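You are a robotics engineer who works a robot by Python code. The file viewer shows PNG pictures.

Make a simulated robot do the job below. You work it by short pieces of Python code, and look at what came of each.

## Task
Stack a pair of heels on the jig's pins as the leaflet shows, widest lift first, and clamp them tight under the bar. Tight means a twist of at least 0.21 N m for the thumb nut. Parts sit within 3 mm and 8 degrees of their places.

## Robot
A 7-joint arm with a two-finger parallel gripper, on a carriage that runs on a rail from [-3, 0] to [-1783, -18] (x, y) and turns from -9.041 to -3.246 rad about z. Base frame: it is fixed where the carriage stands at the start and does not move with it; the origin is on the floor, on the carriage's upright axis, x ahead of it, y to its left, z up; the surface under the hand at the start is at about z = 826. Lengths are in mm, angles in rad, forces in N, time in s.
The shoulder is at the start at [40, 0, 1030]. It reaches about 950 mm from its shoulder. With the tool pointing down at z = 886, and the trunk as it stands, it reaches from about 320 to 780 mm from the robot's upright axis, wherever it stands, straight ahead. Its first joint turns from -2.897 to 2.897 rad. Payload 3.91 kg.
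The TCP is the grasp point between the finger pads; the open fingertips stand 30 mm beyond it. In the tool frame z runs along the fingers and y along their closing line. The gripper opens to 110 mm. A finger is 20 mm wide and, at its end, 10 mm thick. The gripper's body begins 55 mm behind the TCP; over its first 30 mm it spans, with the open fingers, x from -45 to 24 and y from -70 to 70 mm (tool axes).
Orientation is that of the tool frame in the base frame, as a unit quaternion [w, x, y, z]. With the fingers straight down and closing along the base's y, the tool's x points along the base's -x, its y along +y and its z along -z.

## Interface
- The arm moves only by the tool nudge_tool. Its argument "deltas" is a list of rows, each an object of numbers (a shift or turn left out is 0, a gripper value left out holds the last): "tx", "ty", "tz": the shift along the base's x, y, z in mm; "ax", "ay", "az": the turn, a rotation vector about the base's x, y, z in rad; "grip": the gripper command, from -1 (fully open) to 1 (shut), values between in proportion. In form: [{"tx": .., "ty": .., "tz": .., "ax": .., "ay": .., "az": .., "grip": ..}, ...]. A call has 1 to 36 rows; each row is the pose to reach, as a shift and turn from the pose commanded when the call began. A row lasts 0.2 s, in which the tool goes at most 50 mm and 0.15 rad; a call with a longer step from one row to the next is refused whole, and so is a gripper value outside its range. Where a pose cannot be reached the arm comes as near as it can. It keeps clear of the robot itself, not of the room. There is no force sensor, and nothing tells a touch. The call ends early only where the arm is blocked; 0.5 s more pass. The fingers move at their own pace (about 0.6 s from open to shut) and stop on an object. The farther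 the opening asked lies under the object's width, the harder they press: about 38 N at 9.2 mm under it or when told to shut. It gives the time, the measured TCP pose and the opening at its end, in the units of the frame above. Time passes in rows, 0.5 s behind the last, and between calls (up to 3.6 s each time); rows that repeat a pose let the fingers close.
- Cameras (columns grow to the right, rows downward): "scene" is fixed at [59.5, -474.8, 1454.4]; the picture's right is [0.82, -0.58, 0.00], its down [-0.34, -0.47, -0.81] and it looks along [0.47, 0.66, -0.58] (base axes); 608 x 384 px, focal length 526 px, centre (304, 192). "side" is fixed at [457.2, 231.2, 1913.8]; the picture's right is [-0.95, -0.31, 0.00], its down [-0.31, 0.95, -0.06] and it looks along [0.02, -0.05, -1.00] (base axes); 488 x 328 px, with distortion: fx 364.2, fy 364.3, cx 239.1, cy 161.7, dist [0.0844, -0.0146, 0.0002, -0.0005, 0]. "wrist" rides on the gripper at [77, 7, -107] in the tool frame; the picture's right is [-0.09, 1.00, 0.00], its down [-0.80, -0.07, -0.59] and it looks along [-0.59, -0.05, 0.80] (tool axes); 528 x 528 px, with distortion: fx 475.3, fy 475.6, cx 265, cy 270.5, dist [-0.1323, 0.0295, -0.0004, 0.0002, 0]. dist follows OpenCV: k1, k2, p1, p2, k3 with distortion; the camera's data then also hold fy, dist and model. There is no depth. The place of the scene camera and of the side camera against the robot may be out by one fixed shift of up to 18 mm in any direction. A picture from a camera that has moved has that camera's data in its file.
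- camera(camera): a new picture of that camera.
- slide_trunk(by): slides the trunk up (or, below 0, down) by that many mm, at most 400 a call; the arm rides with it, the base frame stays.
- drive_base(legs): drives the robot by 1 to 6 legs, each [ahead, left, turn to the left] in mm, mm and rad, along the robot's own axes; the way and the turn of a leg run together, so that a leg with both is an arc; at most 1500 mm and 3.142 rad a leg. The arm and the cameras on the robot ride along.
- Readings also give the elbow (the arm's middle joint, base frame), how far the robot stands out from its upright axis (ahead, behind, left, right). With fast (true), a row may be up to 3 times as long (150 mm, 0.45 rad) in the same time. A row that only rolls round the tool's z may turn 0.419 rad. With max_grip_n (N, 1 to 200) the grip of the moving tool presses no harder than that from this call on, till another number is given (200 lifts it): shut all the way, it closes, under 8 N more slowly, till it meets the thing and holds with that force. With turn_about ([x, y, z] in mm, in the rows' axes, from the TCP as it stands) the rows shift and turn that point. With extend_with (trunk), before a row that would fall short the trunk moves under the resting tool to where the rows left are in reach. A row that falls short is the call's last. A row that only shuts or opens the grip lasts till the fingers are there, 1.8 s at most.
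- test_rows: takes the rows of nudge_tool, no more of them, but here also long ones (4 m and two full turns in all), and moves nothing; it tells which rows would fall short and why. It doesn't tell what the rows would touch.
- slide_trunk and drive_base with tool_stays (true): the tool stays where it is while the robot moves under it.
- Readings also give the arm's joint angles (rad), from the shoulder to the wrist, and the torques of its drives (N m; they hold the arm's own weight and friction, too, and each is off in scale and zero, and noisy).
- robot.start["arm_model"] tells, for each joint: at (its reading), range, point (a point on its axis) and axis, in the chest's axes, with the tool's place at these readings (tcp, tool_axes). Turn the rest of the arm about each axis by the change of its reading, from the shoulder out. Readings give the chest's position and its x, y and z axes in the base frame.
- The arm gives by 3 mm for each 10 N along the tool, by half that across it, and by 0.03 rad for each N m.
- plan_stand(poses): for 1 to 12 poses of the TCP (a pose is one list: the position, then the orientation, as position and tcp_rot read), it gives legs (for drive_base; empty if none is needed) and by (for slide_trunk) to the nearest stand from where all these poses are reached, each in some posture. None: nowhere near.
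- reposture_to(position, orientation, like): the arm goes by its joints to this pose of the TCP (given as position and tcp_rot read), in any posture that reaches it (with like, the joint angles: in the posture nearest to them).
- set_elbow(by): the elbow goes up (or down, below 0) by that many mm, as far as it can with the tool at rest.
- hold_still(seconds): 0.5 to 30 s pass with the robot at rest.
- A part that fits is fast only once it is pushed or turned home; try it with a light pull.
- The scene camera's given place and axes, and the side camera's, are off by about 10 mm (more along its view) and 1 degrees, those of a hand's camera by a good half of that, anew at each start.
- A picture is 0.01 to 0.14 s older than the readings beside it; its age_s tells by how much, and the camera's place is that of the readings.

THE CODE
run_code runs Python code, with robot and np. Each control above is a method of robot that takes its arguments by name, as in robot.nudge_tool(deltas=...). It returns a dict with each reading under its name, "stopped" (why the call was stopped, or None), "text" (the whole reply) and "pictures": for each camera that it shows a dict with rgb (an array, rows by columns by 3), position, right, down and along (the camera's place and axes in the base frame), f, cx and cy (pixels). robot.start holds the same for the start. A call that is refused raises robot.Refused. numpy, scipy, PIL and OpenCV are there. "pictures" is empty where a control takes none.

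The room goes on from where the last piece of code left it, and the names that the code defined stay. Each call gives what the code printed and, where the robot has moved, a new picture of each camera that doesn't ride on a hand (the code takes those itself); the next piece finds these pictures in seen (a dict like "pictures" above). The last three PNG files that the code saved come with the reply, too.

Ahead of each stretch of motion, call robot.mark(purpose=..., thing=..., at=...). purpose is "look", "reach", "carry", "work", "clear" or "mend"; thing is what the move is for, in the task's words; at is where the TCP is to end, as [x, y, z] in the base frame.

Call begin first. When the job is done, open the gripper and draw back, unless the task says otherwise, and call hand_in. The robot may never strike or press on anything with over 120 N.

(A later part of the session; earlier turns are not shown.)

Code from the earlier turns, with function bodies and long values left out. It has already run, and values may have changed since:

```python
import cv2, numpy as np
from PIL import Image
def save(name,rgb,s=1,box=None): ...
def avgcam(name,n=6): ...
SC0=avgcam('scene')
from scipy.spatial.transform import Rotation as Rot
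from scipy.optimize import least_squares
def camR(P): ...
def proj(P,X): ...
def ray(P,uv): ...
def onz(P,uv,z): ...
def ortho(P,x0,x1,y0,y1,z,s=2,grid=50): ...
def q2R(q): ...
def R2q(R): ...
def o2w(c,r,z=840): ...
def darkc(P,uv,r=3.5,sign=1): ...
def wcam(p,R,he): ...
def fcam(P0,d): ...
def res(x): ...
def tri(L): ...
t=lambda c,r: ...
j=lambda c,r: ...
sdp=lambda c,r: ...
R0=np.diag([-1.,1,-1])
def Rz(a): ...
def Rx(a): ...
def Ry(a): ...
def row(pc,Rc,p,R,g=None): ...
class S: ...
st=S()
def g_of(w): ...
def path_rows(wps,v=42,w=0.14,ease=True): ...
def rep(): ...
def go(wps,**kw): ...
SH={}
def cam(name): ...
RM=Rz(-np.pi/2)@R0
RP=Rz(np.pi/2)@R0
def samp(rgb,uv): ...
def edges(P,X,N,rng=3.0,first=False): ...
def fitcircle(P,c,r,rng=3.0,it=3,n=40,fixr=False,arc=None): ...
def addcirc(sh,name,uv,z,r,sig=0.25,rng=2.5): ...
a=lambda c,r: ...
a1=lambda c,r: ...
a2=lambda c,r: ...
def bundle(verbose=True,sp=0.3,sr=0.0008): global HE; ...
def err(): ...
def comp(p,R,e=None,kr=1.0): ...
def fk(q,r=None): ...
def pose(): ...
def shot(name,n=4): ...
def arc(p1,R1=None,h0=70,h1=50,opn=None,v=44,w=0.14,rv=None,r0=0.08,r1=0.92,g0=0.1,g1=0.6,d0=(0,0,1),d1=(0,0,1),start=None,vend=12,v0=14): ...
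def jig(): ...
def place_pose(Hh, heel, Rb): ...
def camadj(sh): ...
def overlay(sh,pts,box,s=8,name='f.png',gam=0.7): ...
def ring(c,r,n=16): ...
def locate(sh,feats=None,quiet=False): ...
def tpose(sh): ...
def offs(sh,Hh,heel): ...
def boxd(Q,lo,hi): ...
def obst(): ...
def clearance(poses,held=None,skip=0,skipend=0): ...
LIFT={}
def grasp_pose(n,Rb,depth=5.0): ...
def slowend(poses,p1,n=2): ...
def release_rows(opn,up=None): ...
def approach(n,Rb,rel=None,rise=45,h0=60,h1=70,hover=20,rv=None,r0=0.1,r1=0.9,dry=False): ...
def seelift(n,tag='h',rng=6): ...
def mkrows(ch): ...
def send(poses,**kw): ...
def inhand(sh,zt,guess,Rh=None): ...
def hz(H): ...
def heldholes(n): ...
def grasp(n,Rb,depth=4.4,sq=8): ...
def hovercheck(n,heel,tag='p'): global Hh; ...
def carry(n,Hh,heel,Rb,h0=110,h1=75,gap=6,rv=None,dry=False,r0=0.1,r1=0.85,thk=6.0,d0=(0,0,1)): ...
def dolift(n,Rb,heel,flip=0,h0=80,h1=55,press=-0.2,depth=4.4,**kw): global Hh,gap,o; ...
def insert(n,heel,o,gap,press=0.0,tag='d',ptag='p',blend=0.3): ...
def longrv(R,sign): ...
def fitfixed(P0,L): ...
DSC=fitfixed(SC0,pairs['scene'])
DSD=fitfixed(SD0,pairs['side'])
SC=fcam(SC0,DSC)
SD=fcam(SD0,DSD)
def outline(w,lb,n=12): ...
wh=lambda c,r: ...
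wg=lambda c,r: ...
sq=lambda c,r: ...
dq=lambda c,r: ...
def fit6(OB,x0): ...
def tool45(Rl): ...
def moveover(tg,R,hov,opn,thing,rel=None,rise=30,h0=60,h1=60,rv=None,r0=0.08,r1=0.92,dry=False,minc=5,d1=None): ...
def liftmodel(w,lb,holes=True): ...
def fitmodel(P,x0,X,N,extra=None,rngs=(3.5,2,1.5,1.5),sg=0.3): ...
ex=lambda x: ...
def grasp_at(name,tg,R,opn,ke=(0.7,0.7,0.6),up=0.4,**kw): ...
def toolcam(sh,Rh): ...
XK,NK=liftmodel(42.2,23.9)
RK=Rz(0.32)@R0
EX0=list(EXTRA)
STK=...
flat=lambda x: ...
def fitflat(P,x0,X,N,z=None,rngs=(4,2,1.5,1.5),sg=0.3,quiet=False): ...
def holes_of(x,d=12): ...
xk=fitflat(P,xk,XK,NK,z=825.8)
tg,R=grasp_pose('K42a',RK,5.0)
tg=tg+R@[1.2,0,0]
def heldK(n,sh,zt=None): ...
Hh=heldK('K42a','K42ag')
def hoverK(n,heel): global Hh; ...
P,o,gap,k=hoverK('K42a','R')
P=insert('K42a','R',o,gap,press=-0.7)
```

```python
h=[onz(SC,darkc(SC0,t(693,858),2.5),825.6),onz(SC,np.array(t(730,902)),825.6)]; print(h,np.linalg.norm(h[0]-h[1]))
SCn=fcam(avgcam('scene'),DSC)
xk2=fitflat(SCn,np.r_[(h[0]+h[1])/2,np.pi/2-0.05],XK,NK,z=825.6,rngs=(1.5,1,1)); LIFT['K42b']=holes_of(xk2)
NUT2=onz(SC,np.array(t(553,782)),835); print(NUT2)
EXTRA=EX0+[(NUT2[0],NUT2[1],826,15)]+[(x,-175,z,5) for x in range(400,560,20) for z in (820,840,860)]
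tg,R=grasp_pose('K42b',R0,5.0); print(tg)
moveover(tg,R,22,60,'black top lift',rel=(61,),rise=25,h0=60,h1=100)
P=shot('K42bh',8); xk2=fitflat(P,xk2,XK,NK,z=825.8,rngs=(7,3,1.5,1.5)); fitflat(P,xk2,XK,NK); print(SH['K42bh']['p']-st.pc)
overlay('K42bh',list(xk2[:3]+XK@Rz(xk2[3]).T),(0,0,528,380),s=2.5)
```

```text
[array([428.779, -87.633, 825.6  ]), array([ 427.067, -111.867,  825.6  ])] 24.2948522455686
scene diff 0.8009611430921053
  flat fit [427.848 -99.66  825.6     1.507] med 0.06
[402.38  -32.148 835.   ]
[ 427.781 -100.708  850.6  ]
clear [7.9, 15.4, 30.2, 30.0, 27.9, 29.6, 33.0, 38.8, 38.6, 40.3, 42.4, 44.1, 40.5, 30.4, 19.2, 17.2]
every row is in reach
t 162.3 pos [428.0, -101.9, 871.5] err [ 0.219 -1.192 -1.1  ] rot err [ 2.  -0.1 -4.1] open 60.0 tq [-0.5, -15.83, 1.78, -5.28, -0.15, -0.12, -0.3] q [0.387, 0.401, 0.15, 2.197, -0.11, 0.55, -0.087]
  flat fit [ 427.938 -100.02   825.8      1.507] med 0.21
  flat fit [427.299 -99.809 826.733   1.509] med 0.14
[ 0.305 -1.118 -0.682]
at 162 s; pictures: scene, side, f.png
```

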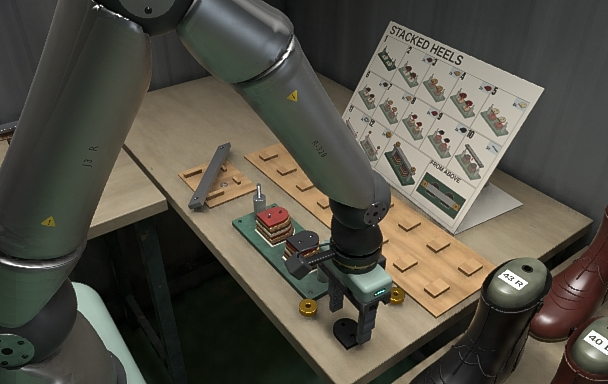

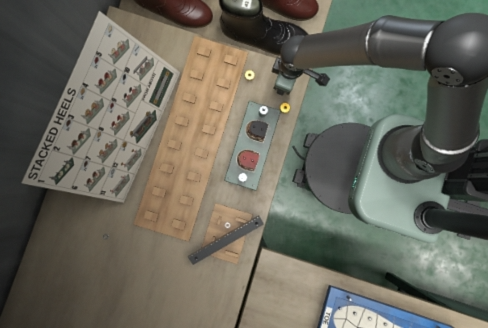

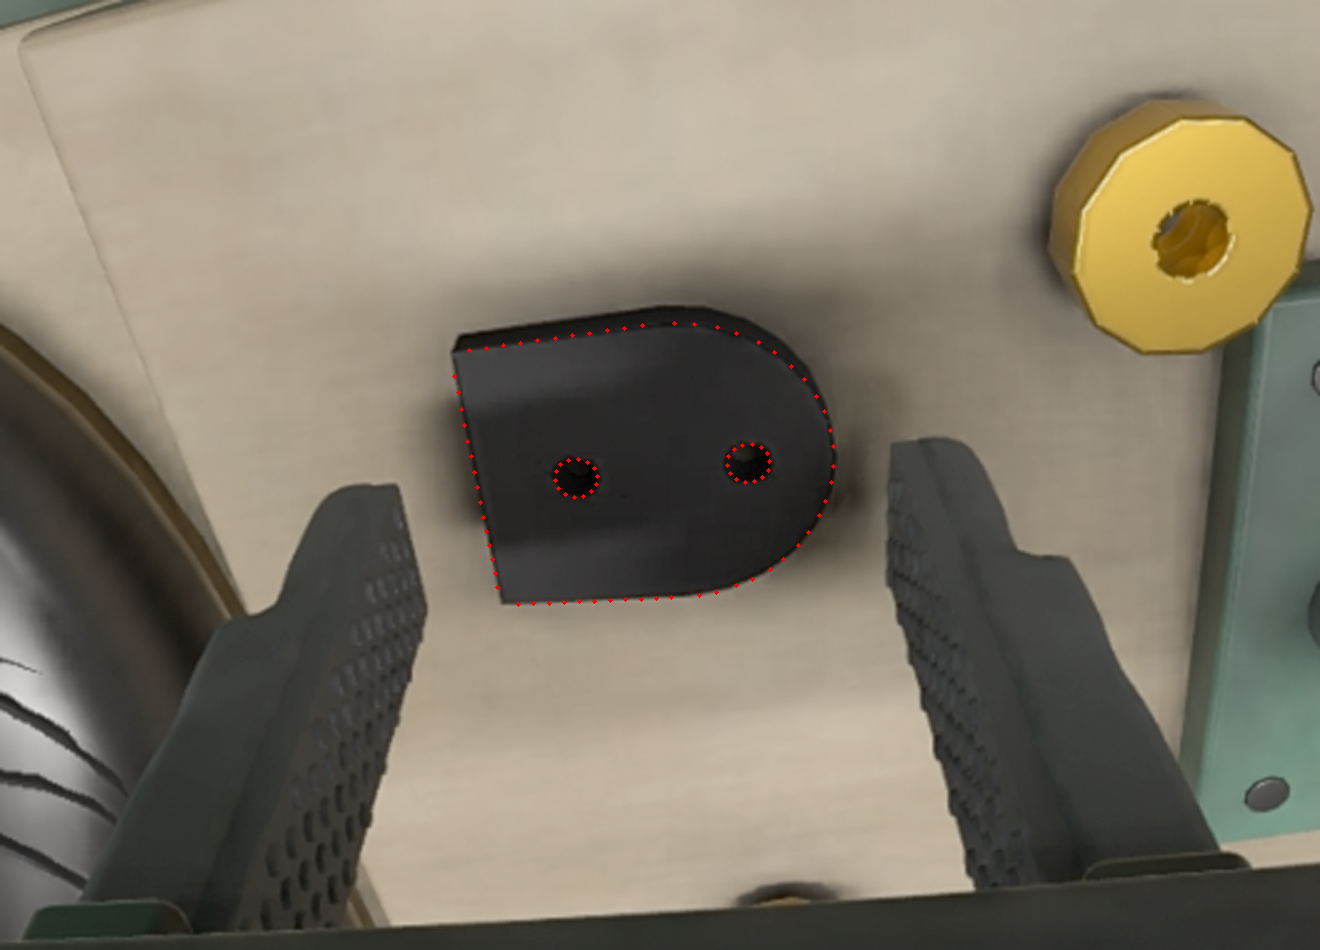

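```python
LIFT['K42b']=holes_of(xk2); tg,R=grasp_pose('K42b',R0,5.0)
P=grasp_at('K42b',tg,R,49.9-8); st.Rh=R0.copy(); G=P['rgb']
assert abs(st.last['opening']-49.4)<1.2
Hh=heldK('K42b','K42bg'); print(Hh)
carry('K42b',Hh,'L',RM,h0=175,h1=70,thk=7,gap=5,r0=0.12,dry=True)
```

```text
t 163.7 pos [428.7, -98.6, 850.5] err [ 1.042  1.685 -1.109] rot err [ 2.  -0.1 -2.2] open 48.8 tq [-0.15, -16.32, 2.41, -5.25, -0.12, -0.02, -0.25] q [0.372, 0.45, 0.136, 2.204, -0.126, 0.492, -0.072]
  off [ 0.089  1.437 -0.327]
  flat fit [ -0.46    1.155 -24.113   1.574] med 0.20
  z from pose -24.671920803983205
  flat fit [ -0.059   1.017 -24.643   1.571] med 0.22
[[  0.063  13.017  24.643]
 [  0.054 -10.983  24.643]]
clear [19.4, 27.1, 40.1, 35.1, 25.2, 24.3, 29.8, 35.2, 38.4, 45.9, 59.5, 50.8, 29.7, 12.9, 8.9, 4.9]
every row is in reach
at 164 s; pictures: scene, side
```

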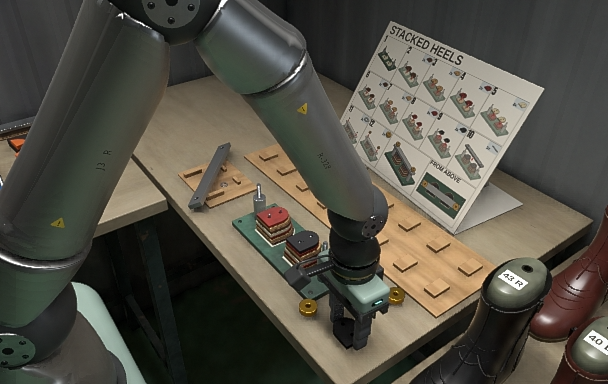

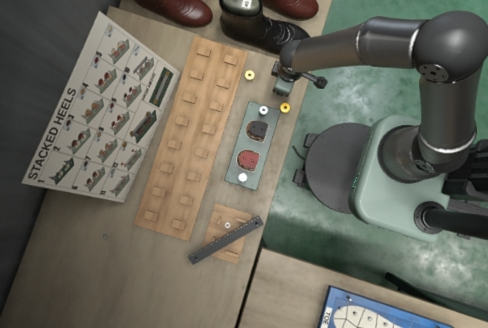

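```python
carry('K42b',Hh,'L',RM,h0=165,h1=60,thk=7,gap=5,r0=0.12)
P,o,gap,k=hoverK('K42b','L'); Hv=P['rgb']; save('a.png',Hv,1.6)
assert k>=1 and np.abs(o).max()<2 and 3<gap<9
P=insert('K42b','L',o,gap,press=-0.7); save('a.png',np.hstack([Hv[:380,100:430],P['rgb'][:380,100:430]]),2.4)
```

```text
clear [19.3, 26.7, 38.3, 32.0, 20.3, 18.5, 23.0, 27.9, 30.9, 39.3, 54.2, 47.6, 29.4, 12.9, 8.9, 4.9]
every row is in reach
t 167.4 pos [459.0, 151.1, 915.6] err [-0.068 -0.008 -0.107] rot err [ 4.2 -1.4 -0.4] open 48.8 tq [0.03, -16.24, 2.22, -6.97, -0.04, -0.19, -0.34] q [-0.258, 0.393, 0.101, 2.035, -0.054, 0.714, 1.955]
   studL [ 0.429 -0.242  0.   ] 2.98 0.018 True
   postL [ 0.431 -0.238  0.   ] 11.3 0.052 True
  flat fit [  0.347   0.993 -25.054   1.568] med 0.19
  flat fit [  0.312   0.987 -24.998   1.568] med 0.15
  slip [-0.403 -0.03   0.356 -0.338 -0.03   0.356] err [-0.507 -0.401 -1.047]
POOR hole fit 3.1140008936548216 0.08079548534845493
  holes alone [ -0.165  13.093  24.998  -0.221 -11.032  24.998]
  offs [-0.575 -0.361 -0.577 -0.358] gap 5.098663521930689 nfeat 2
t 168.2 pos [460.8, 151.9, 904.3] err [1.368 0.507 0.159] rot err [ 2.8  0.  -0.5] open 48.8 tq [-0.26, -16.83, 1.69, -6.54, -0.21, -0.39, -0.27] q [-0.26, 0.417, 0.098, 2.037, -0.058, 0.689, 1.957]
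  final offs [0.722 0.052 0.719 0.053] above seat 0.8286940315150559 nfeat 2 err [ 0.465 -0.247 -0.114]
at 168 s; pictures: scene, side, a.png
```

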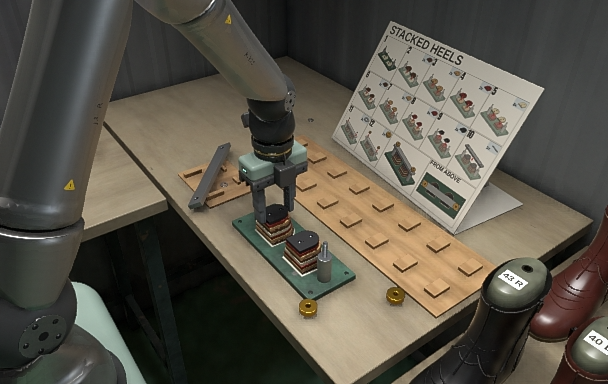

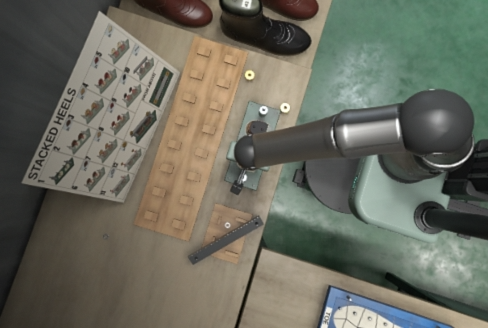

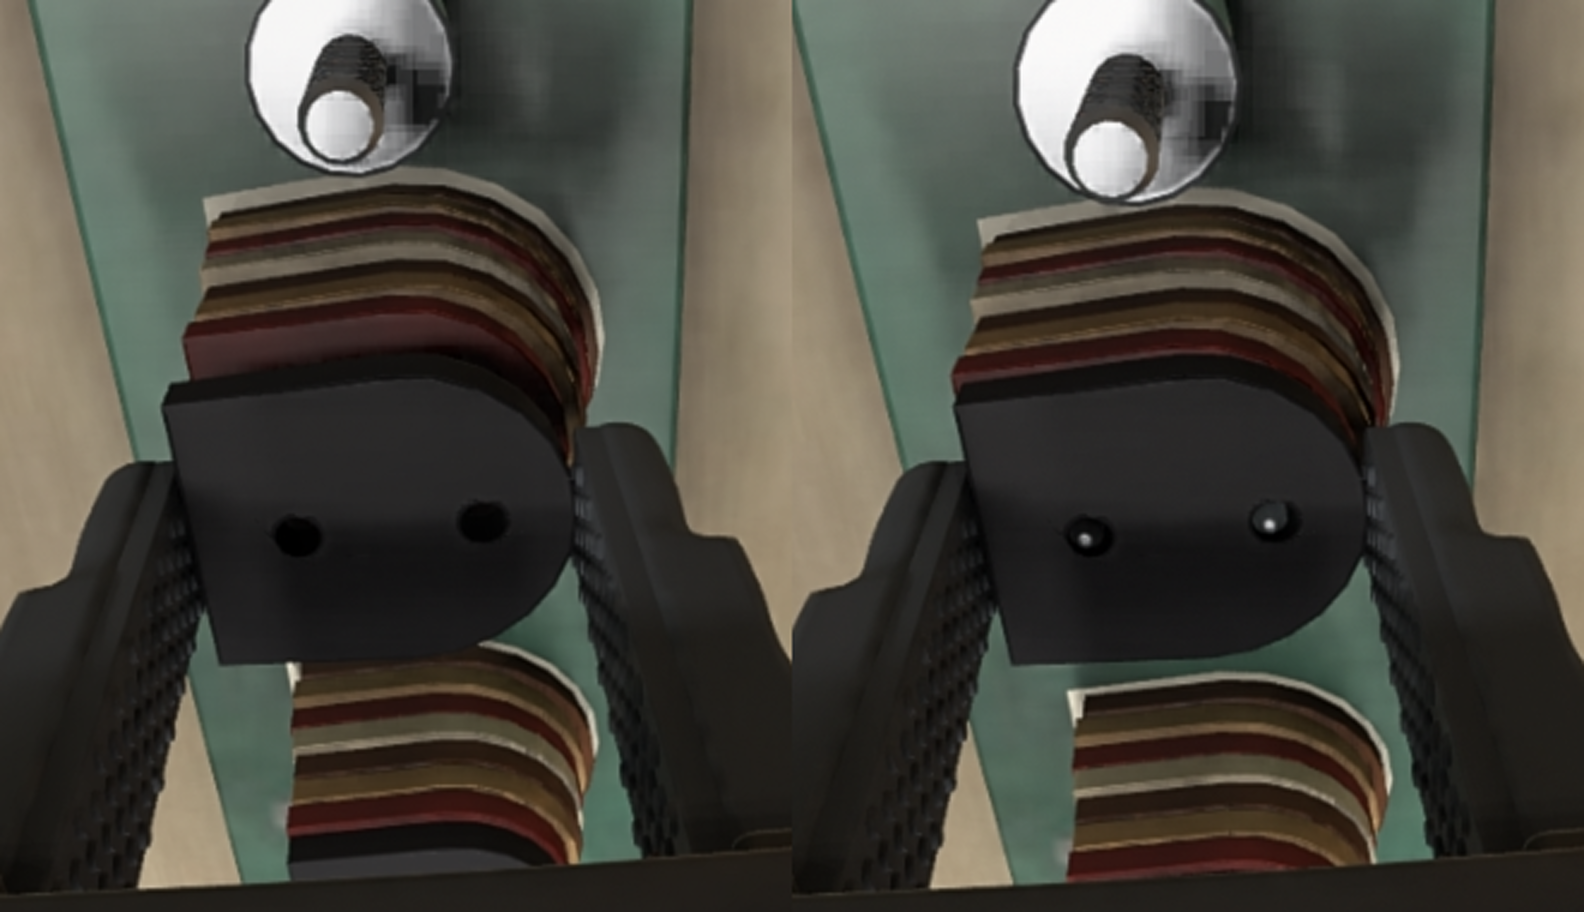

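```python
SCn=fcam(avgcam('scene'),DSC); SDn=fcam(avgcam('side'),DSD)
A_=cv2.resize(SCn['rgb'][135:215,172:262],None,fx=10,fy=10,interpolation=cv2.INTER_CUBIC); B_=cv2.resize(SDn['rgb'][195:275,180:270],None,fx=10,fy=10,interpolation=cv2.INTER_CUBIC)
Image.fromarray((255*(np.hstack([A_,B_])/255.)**.75).astype(np.uint8)).save('f.png')
A_=cv2.resize(SCn['rgb'][108:132,299:323],None,fx=25,fy=25,interpolation=cv2.INTER_CUBIC); B_=cv2.resize(SDn['rgb'][224:248,93:117],None,fx=25,fy=25,interpolation=cv2.INTER_CUBIC)
Image.fromarray((255*(np.hstack([A_,B_])/255.)**.75).astype(np.uint8)).save('f2.png')
print('bar',tri([(SC,t(208,151)),(SD,sdp(744,1033))]),tri([(SC,t(105,353)),(SD,sdp(987,895))]))
print('washer1',tri([(SC,t(216,299)),(SD,sdp(870,901))]))
print('washer2',tri([(SC,t(564,41)),(SD,sdp(383,946))]))
```

```text
scene diff 0.7991622121710527
side diff 0.8037222610955618
bar (array([516.684, 464.567, 840.306]), [array([-0.,  0.]), array([-0., -0.])]) (array([380.991, 318.478, 841.877]), [array([-0.,  0.]), array([-0., -0.])])
washer1 (array([459.395, 350.758, 824.829]), [array([ 0.2, -0. ]), array([0.1, 0.1])])
washer2 (array([786.942, 488.867, 818.858]), [array([-0.,  0.]), array([-0., -0.])])
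at 168 s; pictures: f.png, f2.png
```

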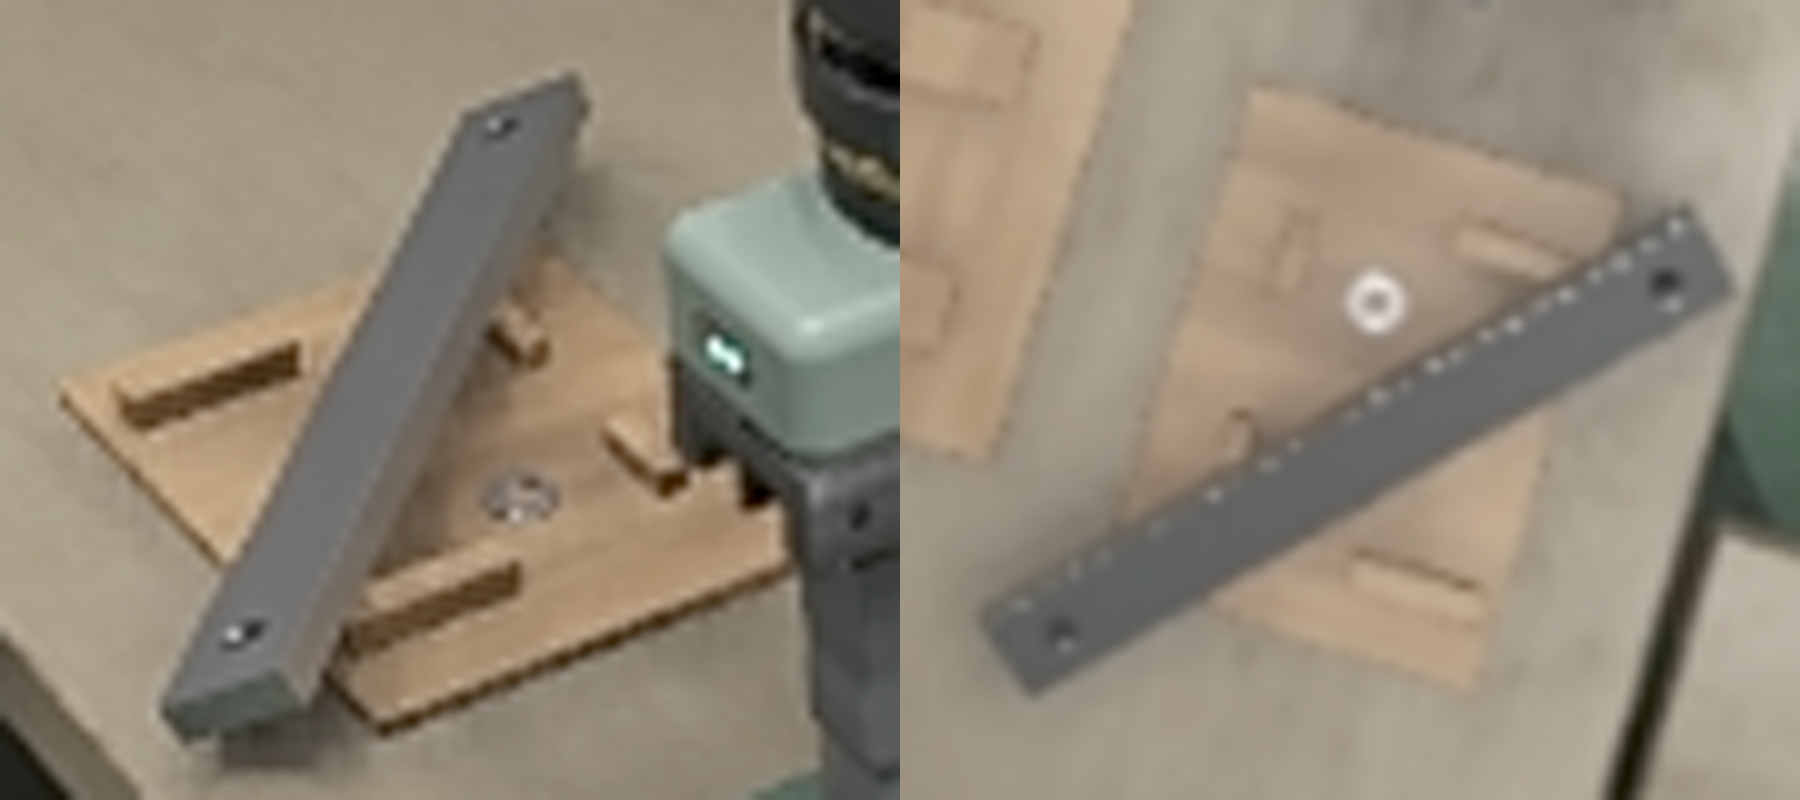

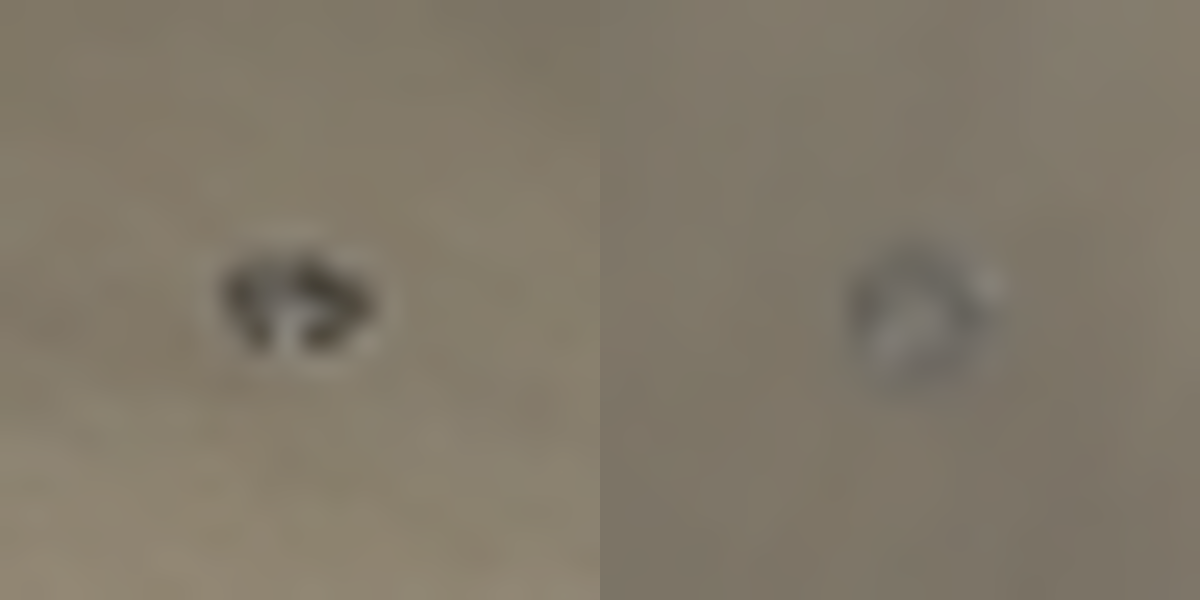

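```python
EXTRA=EX0
ub=np.array([135.7,146.1,0]); ub/=np.linalg.norm(ub); cb=np.array([448.8,391.5,841.5]); RB=Rz(np.arctan2(ub[1],ub[0]))@R0
g=g_of(61); rows=[(st.pc.copy(),st.Rc.copy(),g),(st.pc+[0,0,28],st.Rc.copy(),g)]
pv=cb-62*ub+[0,0,125]
rows+=arc(pv,RB,h0=75,h1=45,opn=46,start=rows[-1],v0=30,d1=(-0.3,-0.9,0.3),w=0.147,r0=0.05,r1=1.0,g0=.3,g1=.8)
print(clearance(rows)); print(robot.test_rows(deltas=mkrows(rows))['text']); assert min(clearance(rows))>5
robot.mark(purpose='reach',thing='bar',at=[449,391.5,864])
send(rows); rep(); P=shot('bar1',8); save('a.png',P['rgb'],2.5)
```

```text
[8.4, 15.8, 31.6, 36.8, 33.0, 32.6, 35.2, 39.2, 44.7, 53.0, 52.9, 54.4, 55.7, 60.0, 67.5, 77.5, 89.0, 98.4, 106.2]
every row is in reach
t 172.9 pos [407.4, 346.5, 965.9] err [ 0.794  0.428 -0.6  ] rot err [-4.5  0.2  4.8] open 46.4 tq [0.44, -17.73, 4.66, -7.06, 0.02, -0.13, -0.19] q [-0.283, 0.508, 0.62, 1.78, -0.353, 0.969, 0.22]
at 173 s; pictures: scene, side, a.png
```

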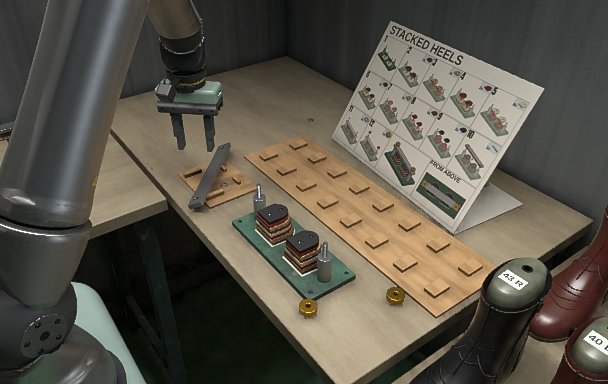

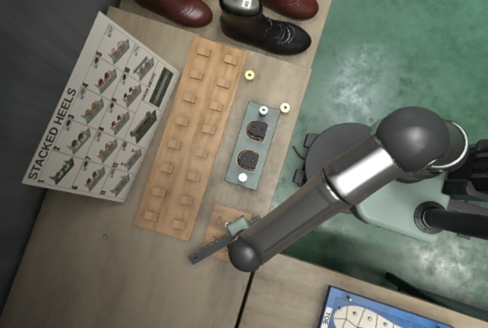

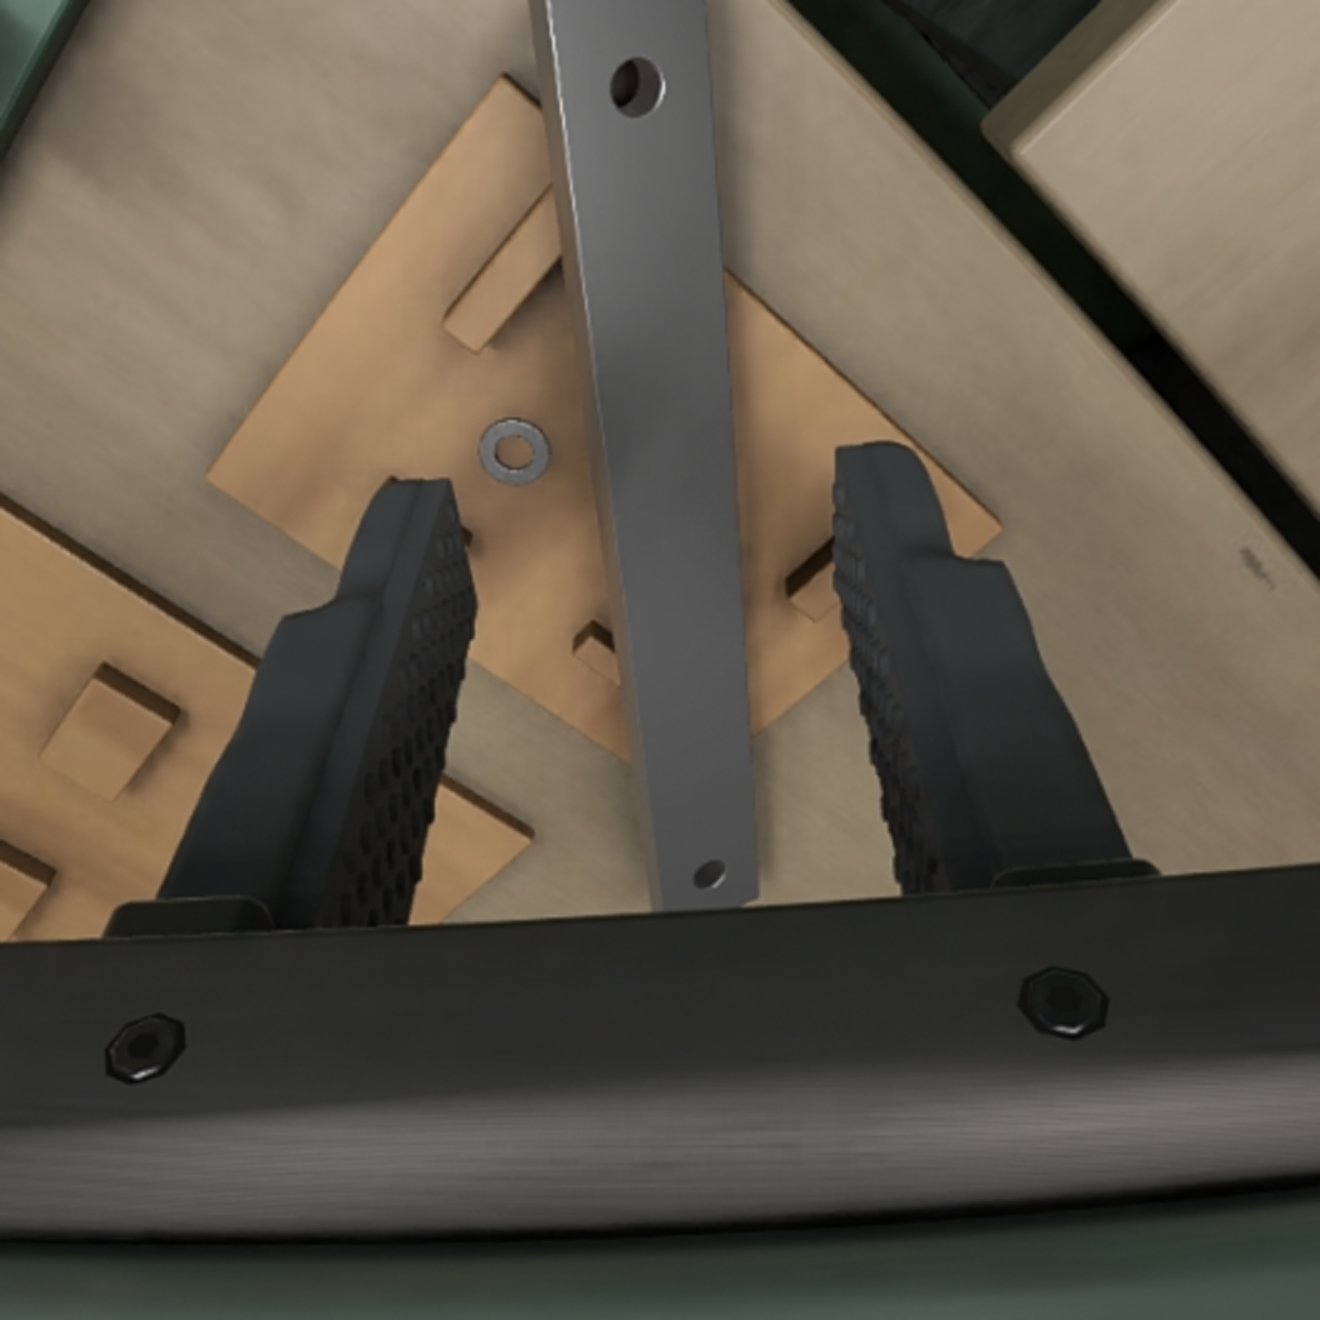

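```python
def crop(rgb,box,s,gam=0.7):
    im=cv2.resize(np.ascontiguousarray(rgb[box[1]:box[3],box[0]:box[2]]),None,fx=s,fy=s,interpolation=cv2.INTER_CUBIC); return (255*(im/255.)**gam).astype(np.uint8)
Image.fromarray(crop(P['rgb'],(170,0,330,210),7)).save('f.png'); Image.fromarray(crop(P['rgb'],(210,220,340,375),9)).save('f2.png')
```

```text
at 173 s; pictures: f.png, f2.png
```

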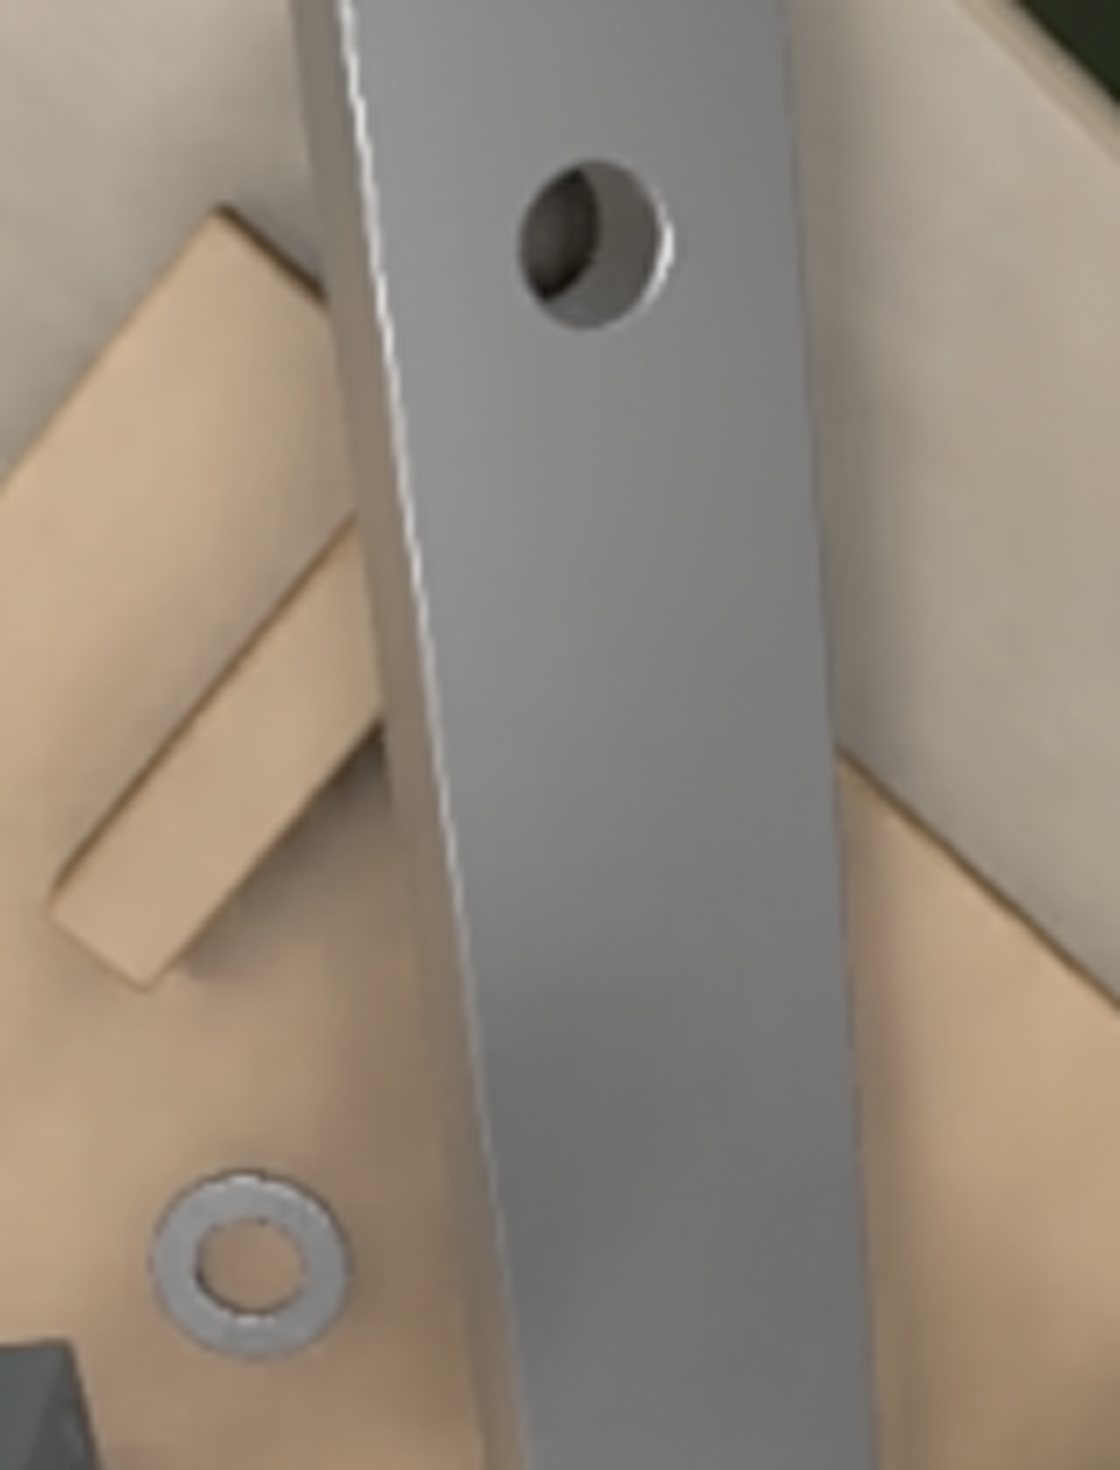

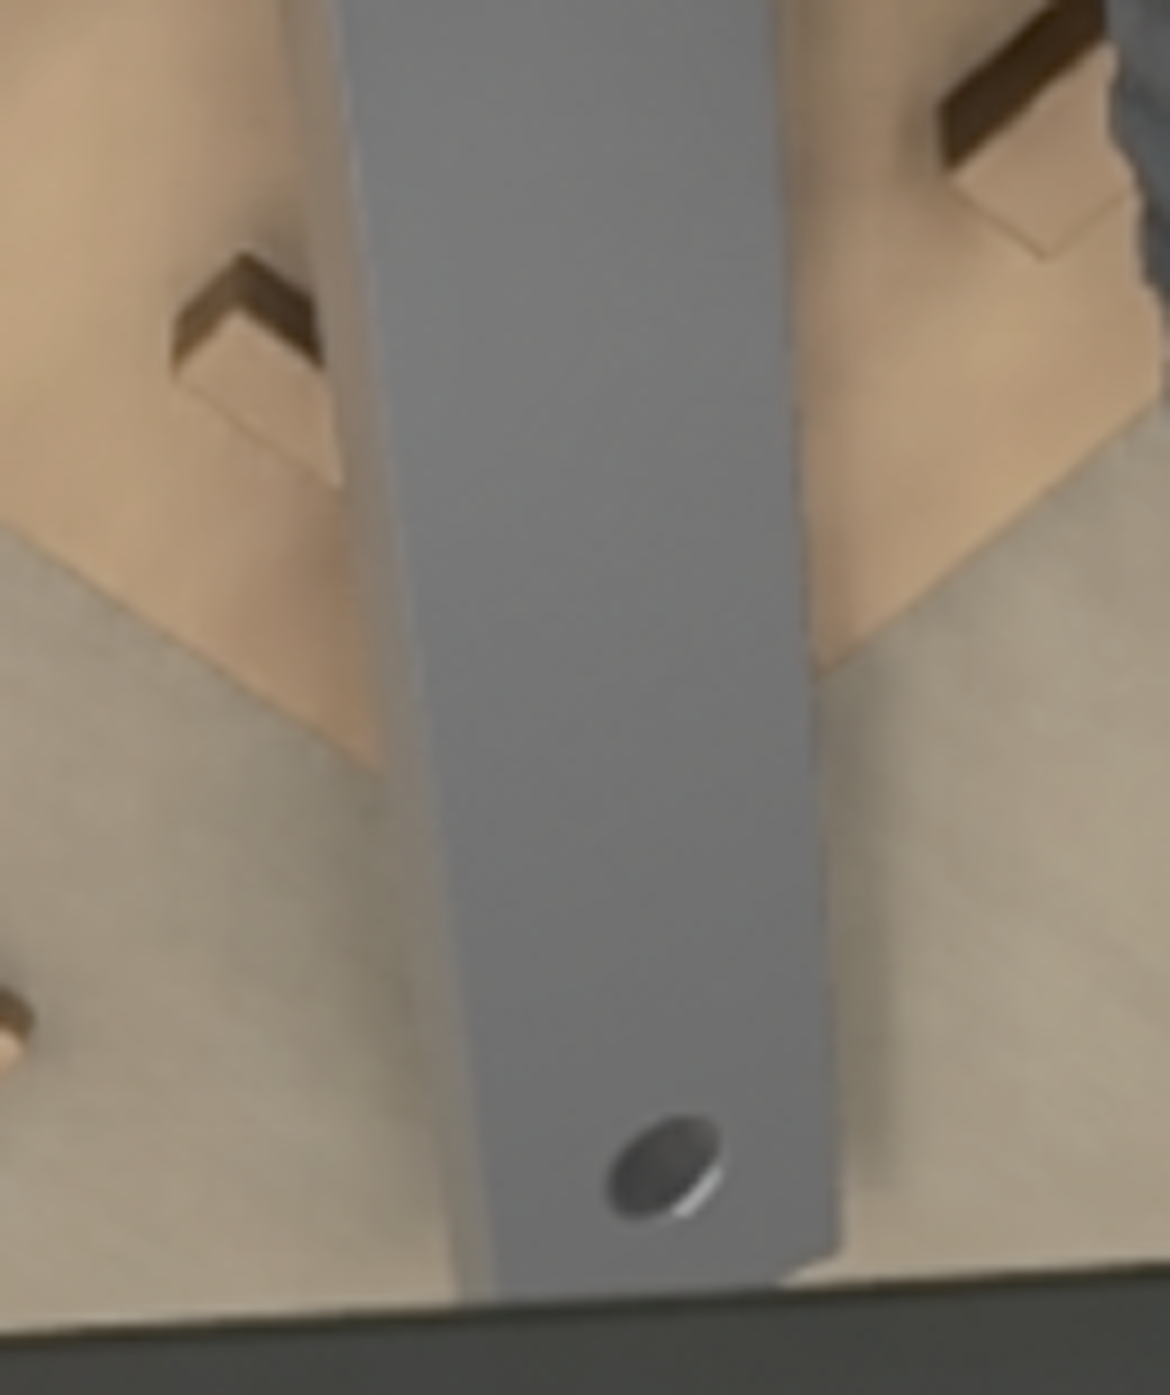

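```python
c1=lambda c,r:np.array([170+c/7-.5,r/7-.5]); c2=lambda c,r:np.array([210+c/9-.5,220+r/9-.5])
cs=lambda c,r:np.array([172+c/10-.5,135+r/10-.5]); cd=lambda c,r:np.array([180+(c-900)/10-.5,195+r/10-.5])
Pb=cam('bar1')
nearrim=[c1(*p) for p in [(595,159),(519,245),(587,329),(674,242),(544,180),(652,183),(650,302),(535,298)]]
nearbot=[c1(*p) for p in [(583,170),(598,220),(585,265),(548,298)]]
farrim=[c2(*p) for p in [(690,1114),(722,1150),(607,1185),(640,1220),(640,1132),(700,1205)]]
LT=[c1(*p) for p in [(345,0),(380,290),(420,600),(462,900),(495,1180),(526,1465)]]+[c2(*p) for p in [(333,0),(385,400),(440,850),(497,1295)]]
LBt=[c1(*p) for p in [(290,0),(328,300),(384,720),(482,1465)]]+[c2(*p) for p in [(325,375),(342,485),(385,772),(457,1300)]]
RTp=[c1(*p) for p in [(785,0),(813,420),(836,745),(880,1465)]]+[c2(*p) for p in [(777,0),(798,390),(818,675),(843,1240)]]
# bar frame: x toward the far end, y to the low side (tool +y), z up; origin at the top face's centre
def barres(x):
    c=x[:3]; Rb=Rot.from_rotvec(x[3:6]).as_matrix(); w,th,L,r=x[6:10]; out=[]
    def onpl(P,uv,z):
        d=ray(P,np.array(uv))@Rb; o=(P['position']-c)@Rb; return o+d*((z-o[2])/d[...,2])[...,None]
    out.append((np.linalg.norm(onpl(Pb,nearrim,0)[:,:2]-[-100,0],axis=1)-r)/0.15)
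    out.append((np.linalg.norm(onpl(Pb,nearbot,-th)[:,:2]-[-100,0],axis=1)-(r-0.3))/0.3)
    out.append((np.linalg.norm(onpl(Pb,farrim,0)[:,:2]-[100,0],axis=1)-r)/0.25)
    out.append((onpl(Pb,LT,-0.2)[:,1]+w/2-0.2)/0.2); out.append((onpl(Pb,LBt,-th+0.3)[:,1]+w/2)/0.2); out.append((onpl(Pb,RTp,0)[:,1]-w/2+0.3)/0.2)
    for P,X,uv,sg in [(Pb,(L/2,w/2,0),c2(843,1250),1),(SC,(-L/2,w/2,0),cs(163,708),.6),(SC,(-L/2,-w/2,0),cs(290,668),.6),(SC,(-L/2,w/2,-th),cs(183,745),.6),(SC,(-L/2,-w/2,-th),cs(310,706),.6),(SC,(L/2,w/2,0),cs(465,115),.6),(SC,(L/2,-w/2,0),cs(577,70),.6),(SC,(L/2,-w/2,-th),cs(592,108),.6),(SC,(100,0,0),cs(500,125),.4),(SC,(-100,0,0),cs(241,633),.4),(SD,(-100,0,0),cd(1662,281),.4),(SD,(100,0,0),cd(1061,632),.4)]:
        out.append((proj(P,c+Rb@np.array(X,float))-uv)/sg)
    return np.concatenate(out)
s=least_squares(barres,np.r_[cb,Rot.from_matrix(Rz(0.822)@Rx(-0.3)).as_rotvec(),28,12,232,5.3],loss='soft_l1',x_scale='jac'); xb=s.x; Rbar=Rot.from_rotvec(xb[3:6]).as_matrix()
print(xb,'\n',Rbar,np.degrees(np.arccos(Rbar[2,2]))); print(np.sqrt(np.diag(np.linalg.inv(s.jac.T@s.jac)))); print(np.round(s.fun,1))
for sx in (-1,0,1): print([xb[:3]+Rbar@[sx*70,sy*xb[6]/2,-xb[7]] for sy in (-1,1)])
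for r_ in (8,4.2): print(fitcircle(Pb,onz(Pb,c1(251,1265),824.5),r_,rng=2))
```

```text
[448.381 391.752 840.284  -0.403  -0.169   0.813  29.718  10.895 233.107   5.256] 
 [[ 0.679 -0.671 -0.299]
 [ 0.734  0.616  0.285]
 [-0.007 -0.412  0.911]] 24.361334277792633
[0.127 0.114 0.493 0.018 0.009 0.001 0.246 0.612 1.795 0.06 ]
[-0.7  0.2 -0.3  1.2  0.8 -0.   0.4 -0.2 -0.2 -0.6 -0.7 -0.1  0.3 -2.5 -0.5 -0.8  0.6  2.2  0.1 -0.3  0.1  1.6  0.8 -1.2  0.1  0.4 -0.6 -0.9  0.6
  0.1  0.1 -0.9 -0.7 -0.1  1.1  0.7 -0.8 -0.6  0.3  0.5  0.5  0.1  1.7 -0.5  0.5 -0.5 -1.8 -0.3 -1.8 -0.2 -0.4  0.5 -0.5  0.6 -0.7 -0.4 -1.1  0.8
  0.1  0.9 -0.7  1.1 -0.1  1.1  1.7  1.5 -0.   0.6]
[array([414.073, 328.101, 836.963]), array([394.141, 346.422, 824.707])]
[array([461.6  , 379.491, 836.488]), array([441.668, 397.812, 824.231])]
[array([509.128, 430.881, 836.012]), array([489.196, 449.202, 823.756])]
(array([459.579, 350.343, 824.5  ]), np.float64(7.95551661781341), np.float64(0.10082798664562143))
(array([459.561, 350.459, 824.5  ]), np.float64(4.381743038397035), np.float64(0.10331031208203657))
at 173 s; pictures: none, as the robot has not moved
```

```python
print('block2 top',onz(Pb,np.array([c2(950,178),c2(1047,258),c2(1110,45)]),832.3),'bottom',onz(Pb,c2(940,105),824.2))
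print('block1 top',onz(Pb,np.array([c1(50,910),c1(145,992)]),832.3))
print('small top',onz(Pb,np.array([c2(175,378),c2(240,305)]),832.3),onz(Pb,c2(244,253),824.2))
print(tri([(Pb,c2(950,178)),(SC,cs(299,342))]),tri([(Pb,c2(940,105)),(SC,cs(300,373))]))
def finger_pts(side,w,sx,d):
    # corners in the bar frame
    return np.array([xb[:3]+Rbar@[sx+ax,side*(w/2+ay),-d+az] for ax in (-10.5,10.5) for ay in (0,10.5) for az in (0,15)])
for sx in (0,-6,-10): print(sx,'\n',finger_pts(1,37,sx,5)[4:])
print(finger_pts(-1,37,-6,5))
```

```text
block2 top [[442.195 420.479 832.3  ]
 [442.244 429.783 832.3  ]
 [428.13  420.8   832.3  ]] bottom [441.783 420.059 824.2  ]
block1 top [[442.934 319.947 832.3  ]
 [443.333 329.069 832.3  ]]
small top [[488.834 393.213 832.3  ]
 [481.277 392.602 832.3  ]] [482.326 393.299 824.2  ]
(array([442.083, 420.16 , 832.893]), [array([-0.2,  0.1]), array([-0.4,  0.2])]) (array([441.292, 419.284, 825.719]), [array([-0.1,  0.1]), array([-0.3,  0.1])])
0 
 [[444.595 409.443 828.028]
 [440.116 413.711 841.693]
 [437.553 415.916 823.698]
 [433.074 420.184 837.362]]
-6 
 [[440.521 405.038 828.069]
 [436.042 409.307 841.733]
 [433.479 411.511 823.738]
 [429.    415.78  837.403]]
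-10 
 [[437.805 402.101 828.096]
 [433.326 406.37  841.761]
 [430.763 408.574 823.766]
 [426.284 412.843 837.43 ]]
[[451.079 366.811 843.472]
 [446.6   371.08  857.136]
 [458.122 360.338 847.802]
 [453.643 364.607 861.467]
 [465.338 382.228 843.329]
 [460.859 386.497 856.993]
 [472.38  375.755 847.66 ]
 [467.901 380.024 861.324]]
at 173 s; pictures: none, as the robot has not moved
```

```python
def toolbar(Rb): return np.stack([-Rb[:,0],Rb[:,1],-Rb[:,2]],1)
RTB=toolbar(Rbar); tgb=xb[:3]+Rbar@[-6,0,-5]-RTB@[0,0,30]; print(tgb,np.linalg.det(RTB))
moveover(tgb,RTB,32,37,'bar',h0=0,h1=30,r0=0,r1=0.85)
P=shot('bar2',8); print(SH['bar2']['p']-st.pc)
def barpts(c,Rb,w=29.7,th=11): return [c+Rb@[x,sy*w/2,0] for x in range(-110,117,10) for sy in (-1,1)]+[c+Rb@(np.array([sx*100,0,0])+5.25*np.array([np.cos(a),np.sin(a),0])) for sx in (-1,1) for a in np.arange(12)*np.pi/6]
overlay('bar2',barpts(xb[:3],Rbar),(60,0,470,380),s=3.5)
```

```text
[436.842 394.462 863.099] 0.9999999999999998
clear [115.9, 129.5, 145.0, 154.3, 152.6]
every row is in reach
t 174.4 pos [427.6, 403.5, 892.9] err [ 0.313 -0.068  0.65 ] rot err [-1.5  2.4 -1.7] open 37.1 tq [0.22, -21.57, 4.3, -6.66, -0.49, 0.18, -0.33] q [-0.698, 0.735, 0.367, 1.609, -0.771, 1.072, 0.628]
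[ 0.126 -0.558  0.457]
at 174 s; pictures: scene, side, f.png
```

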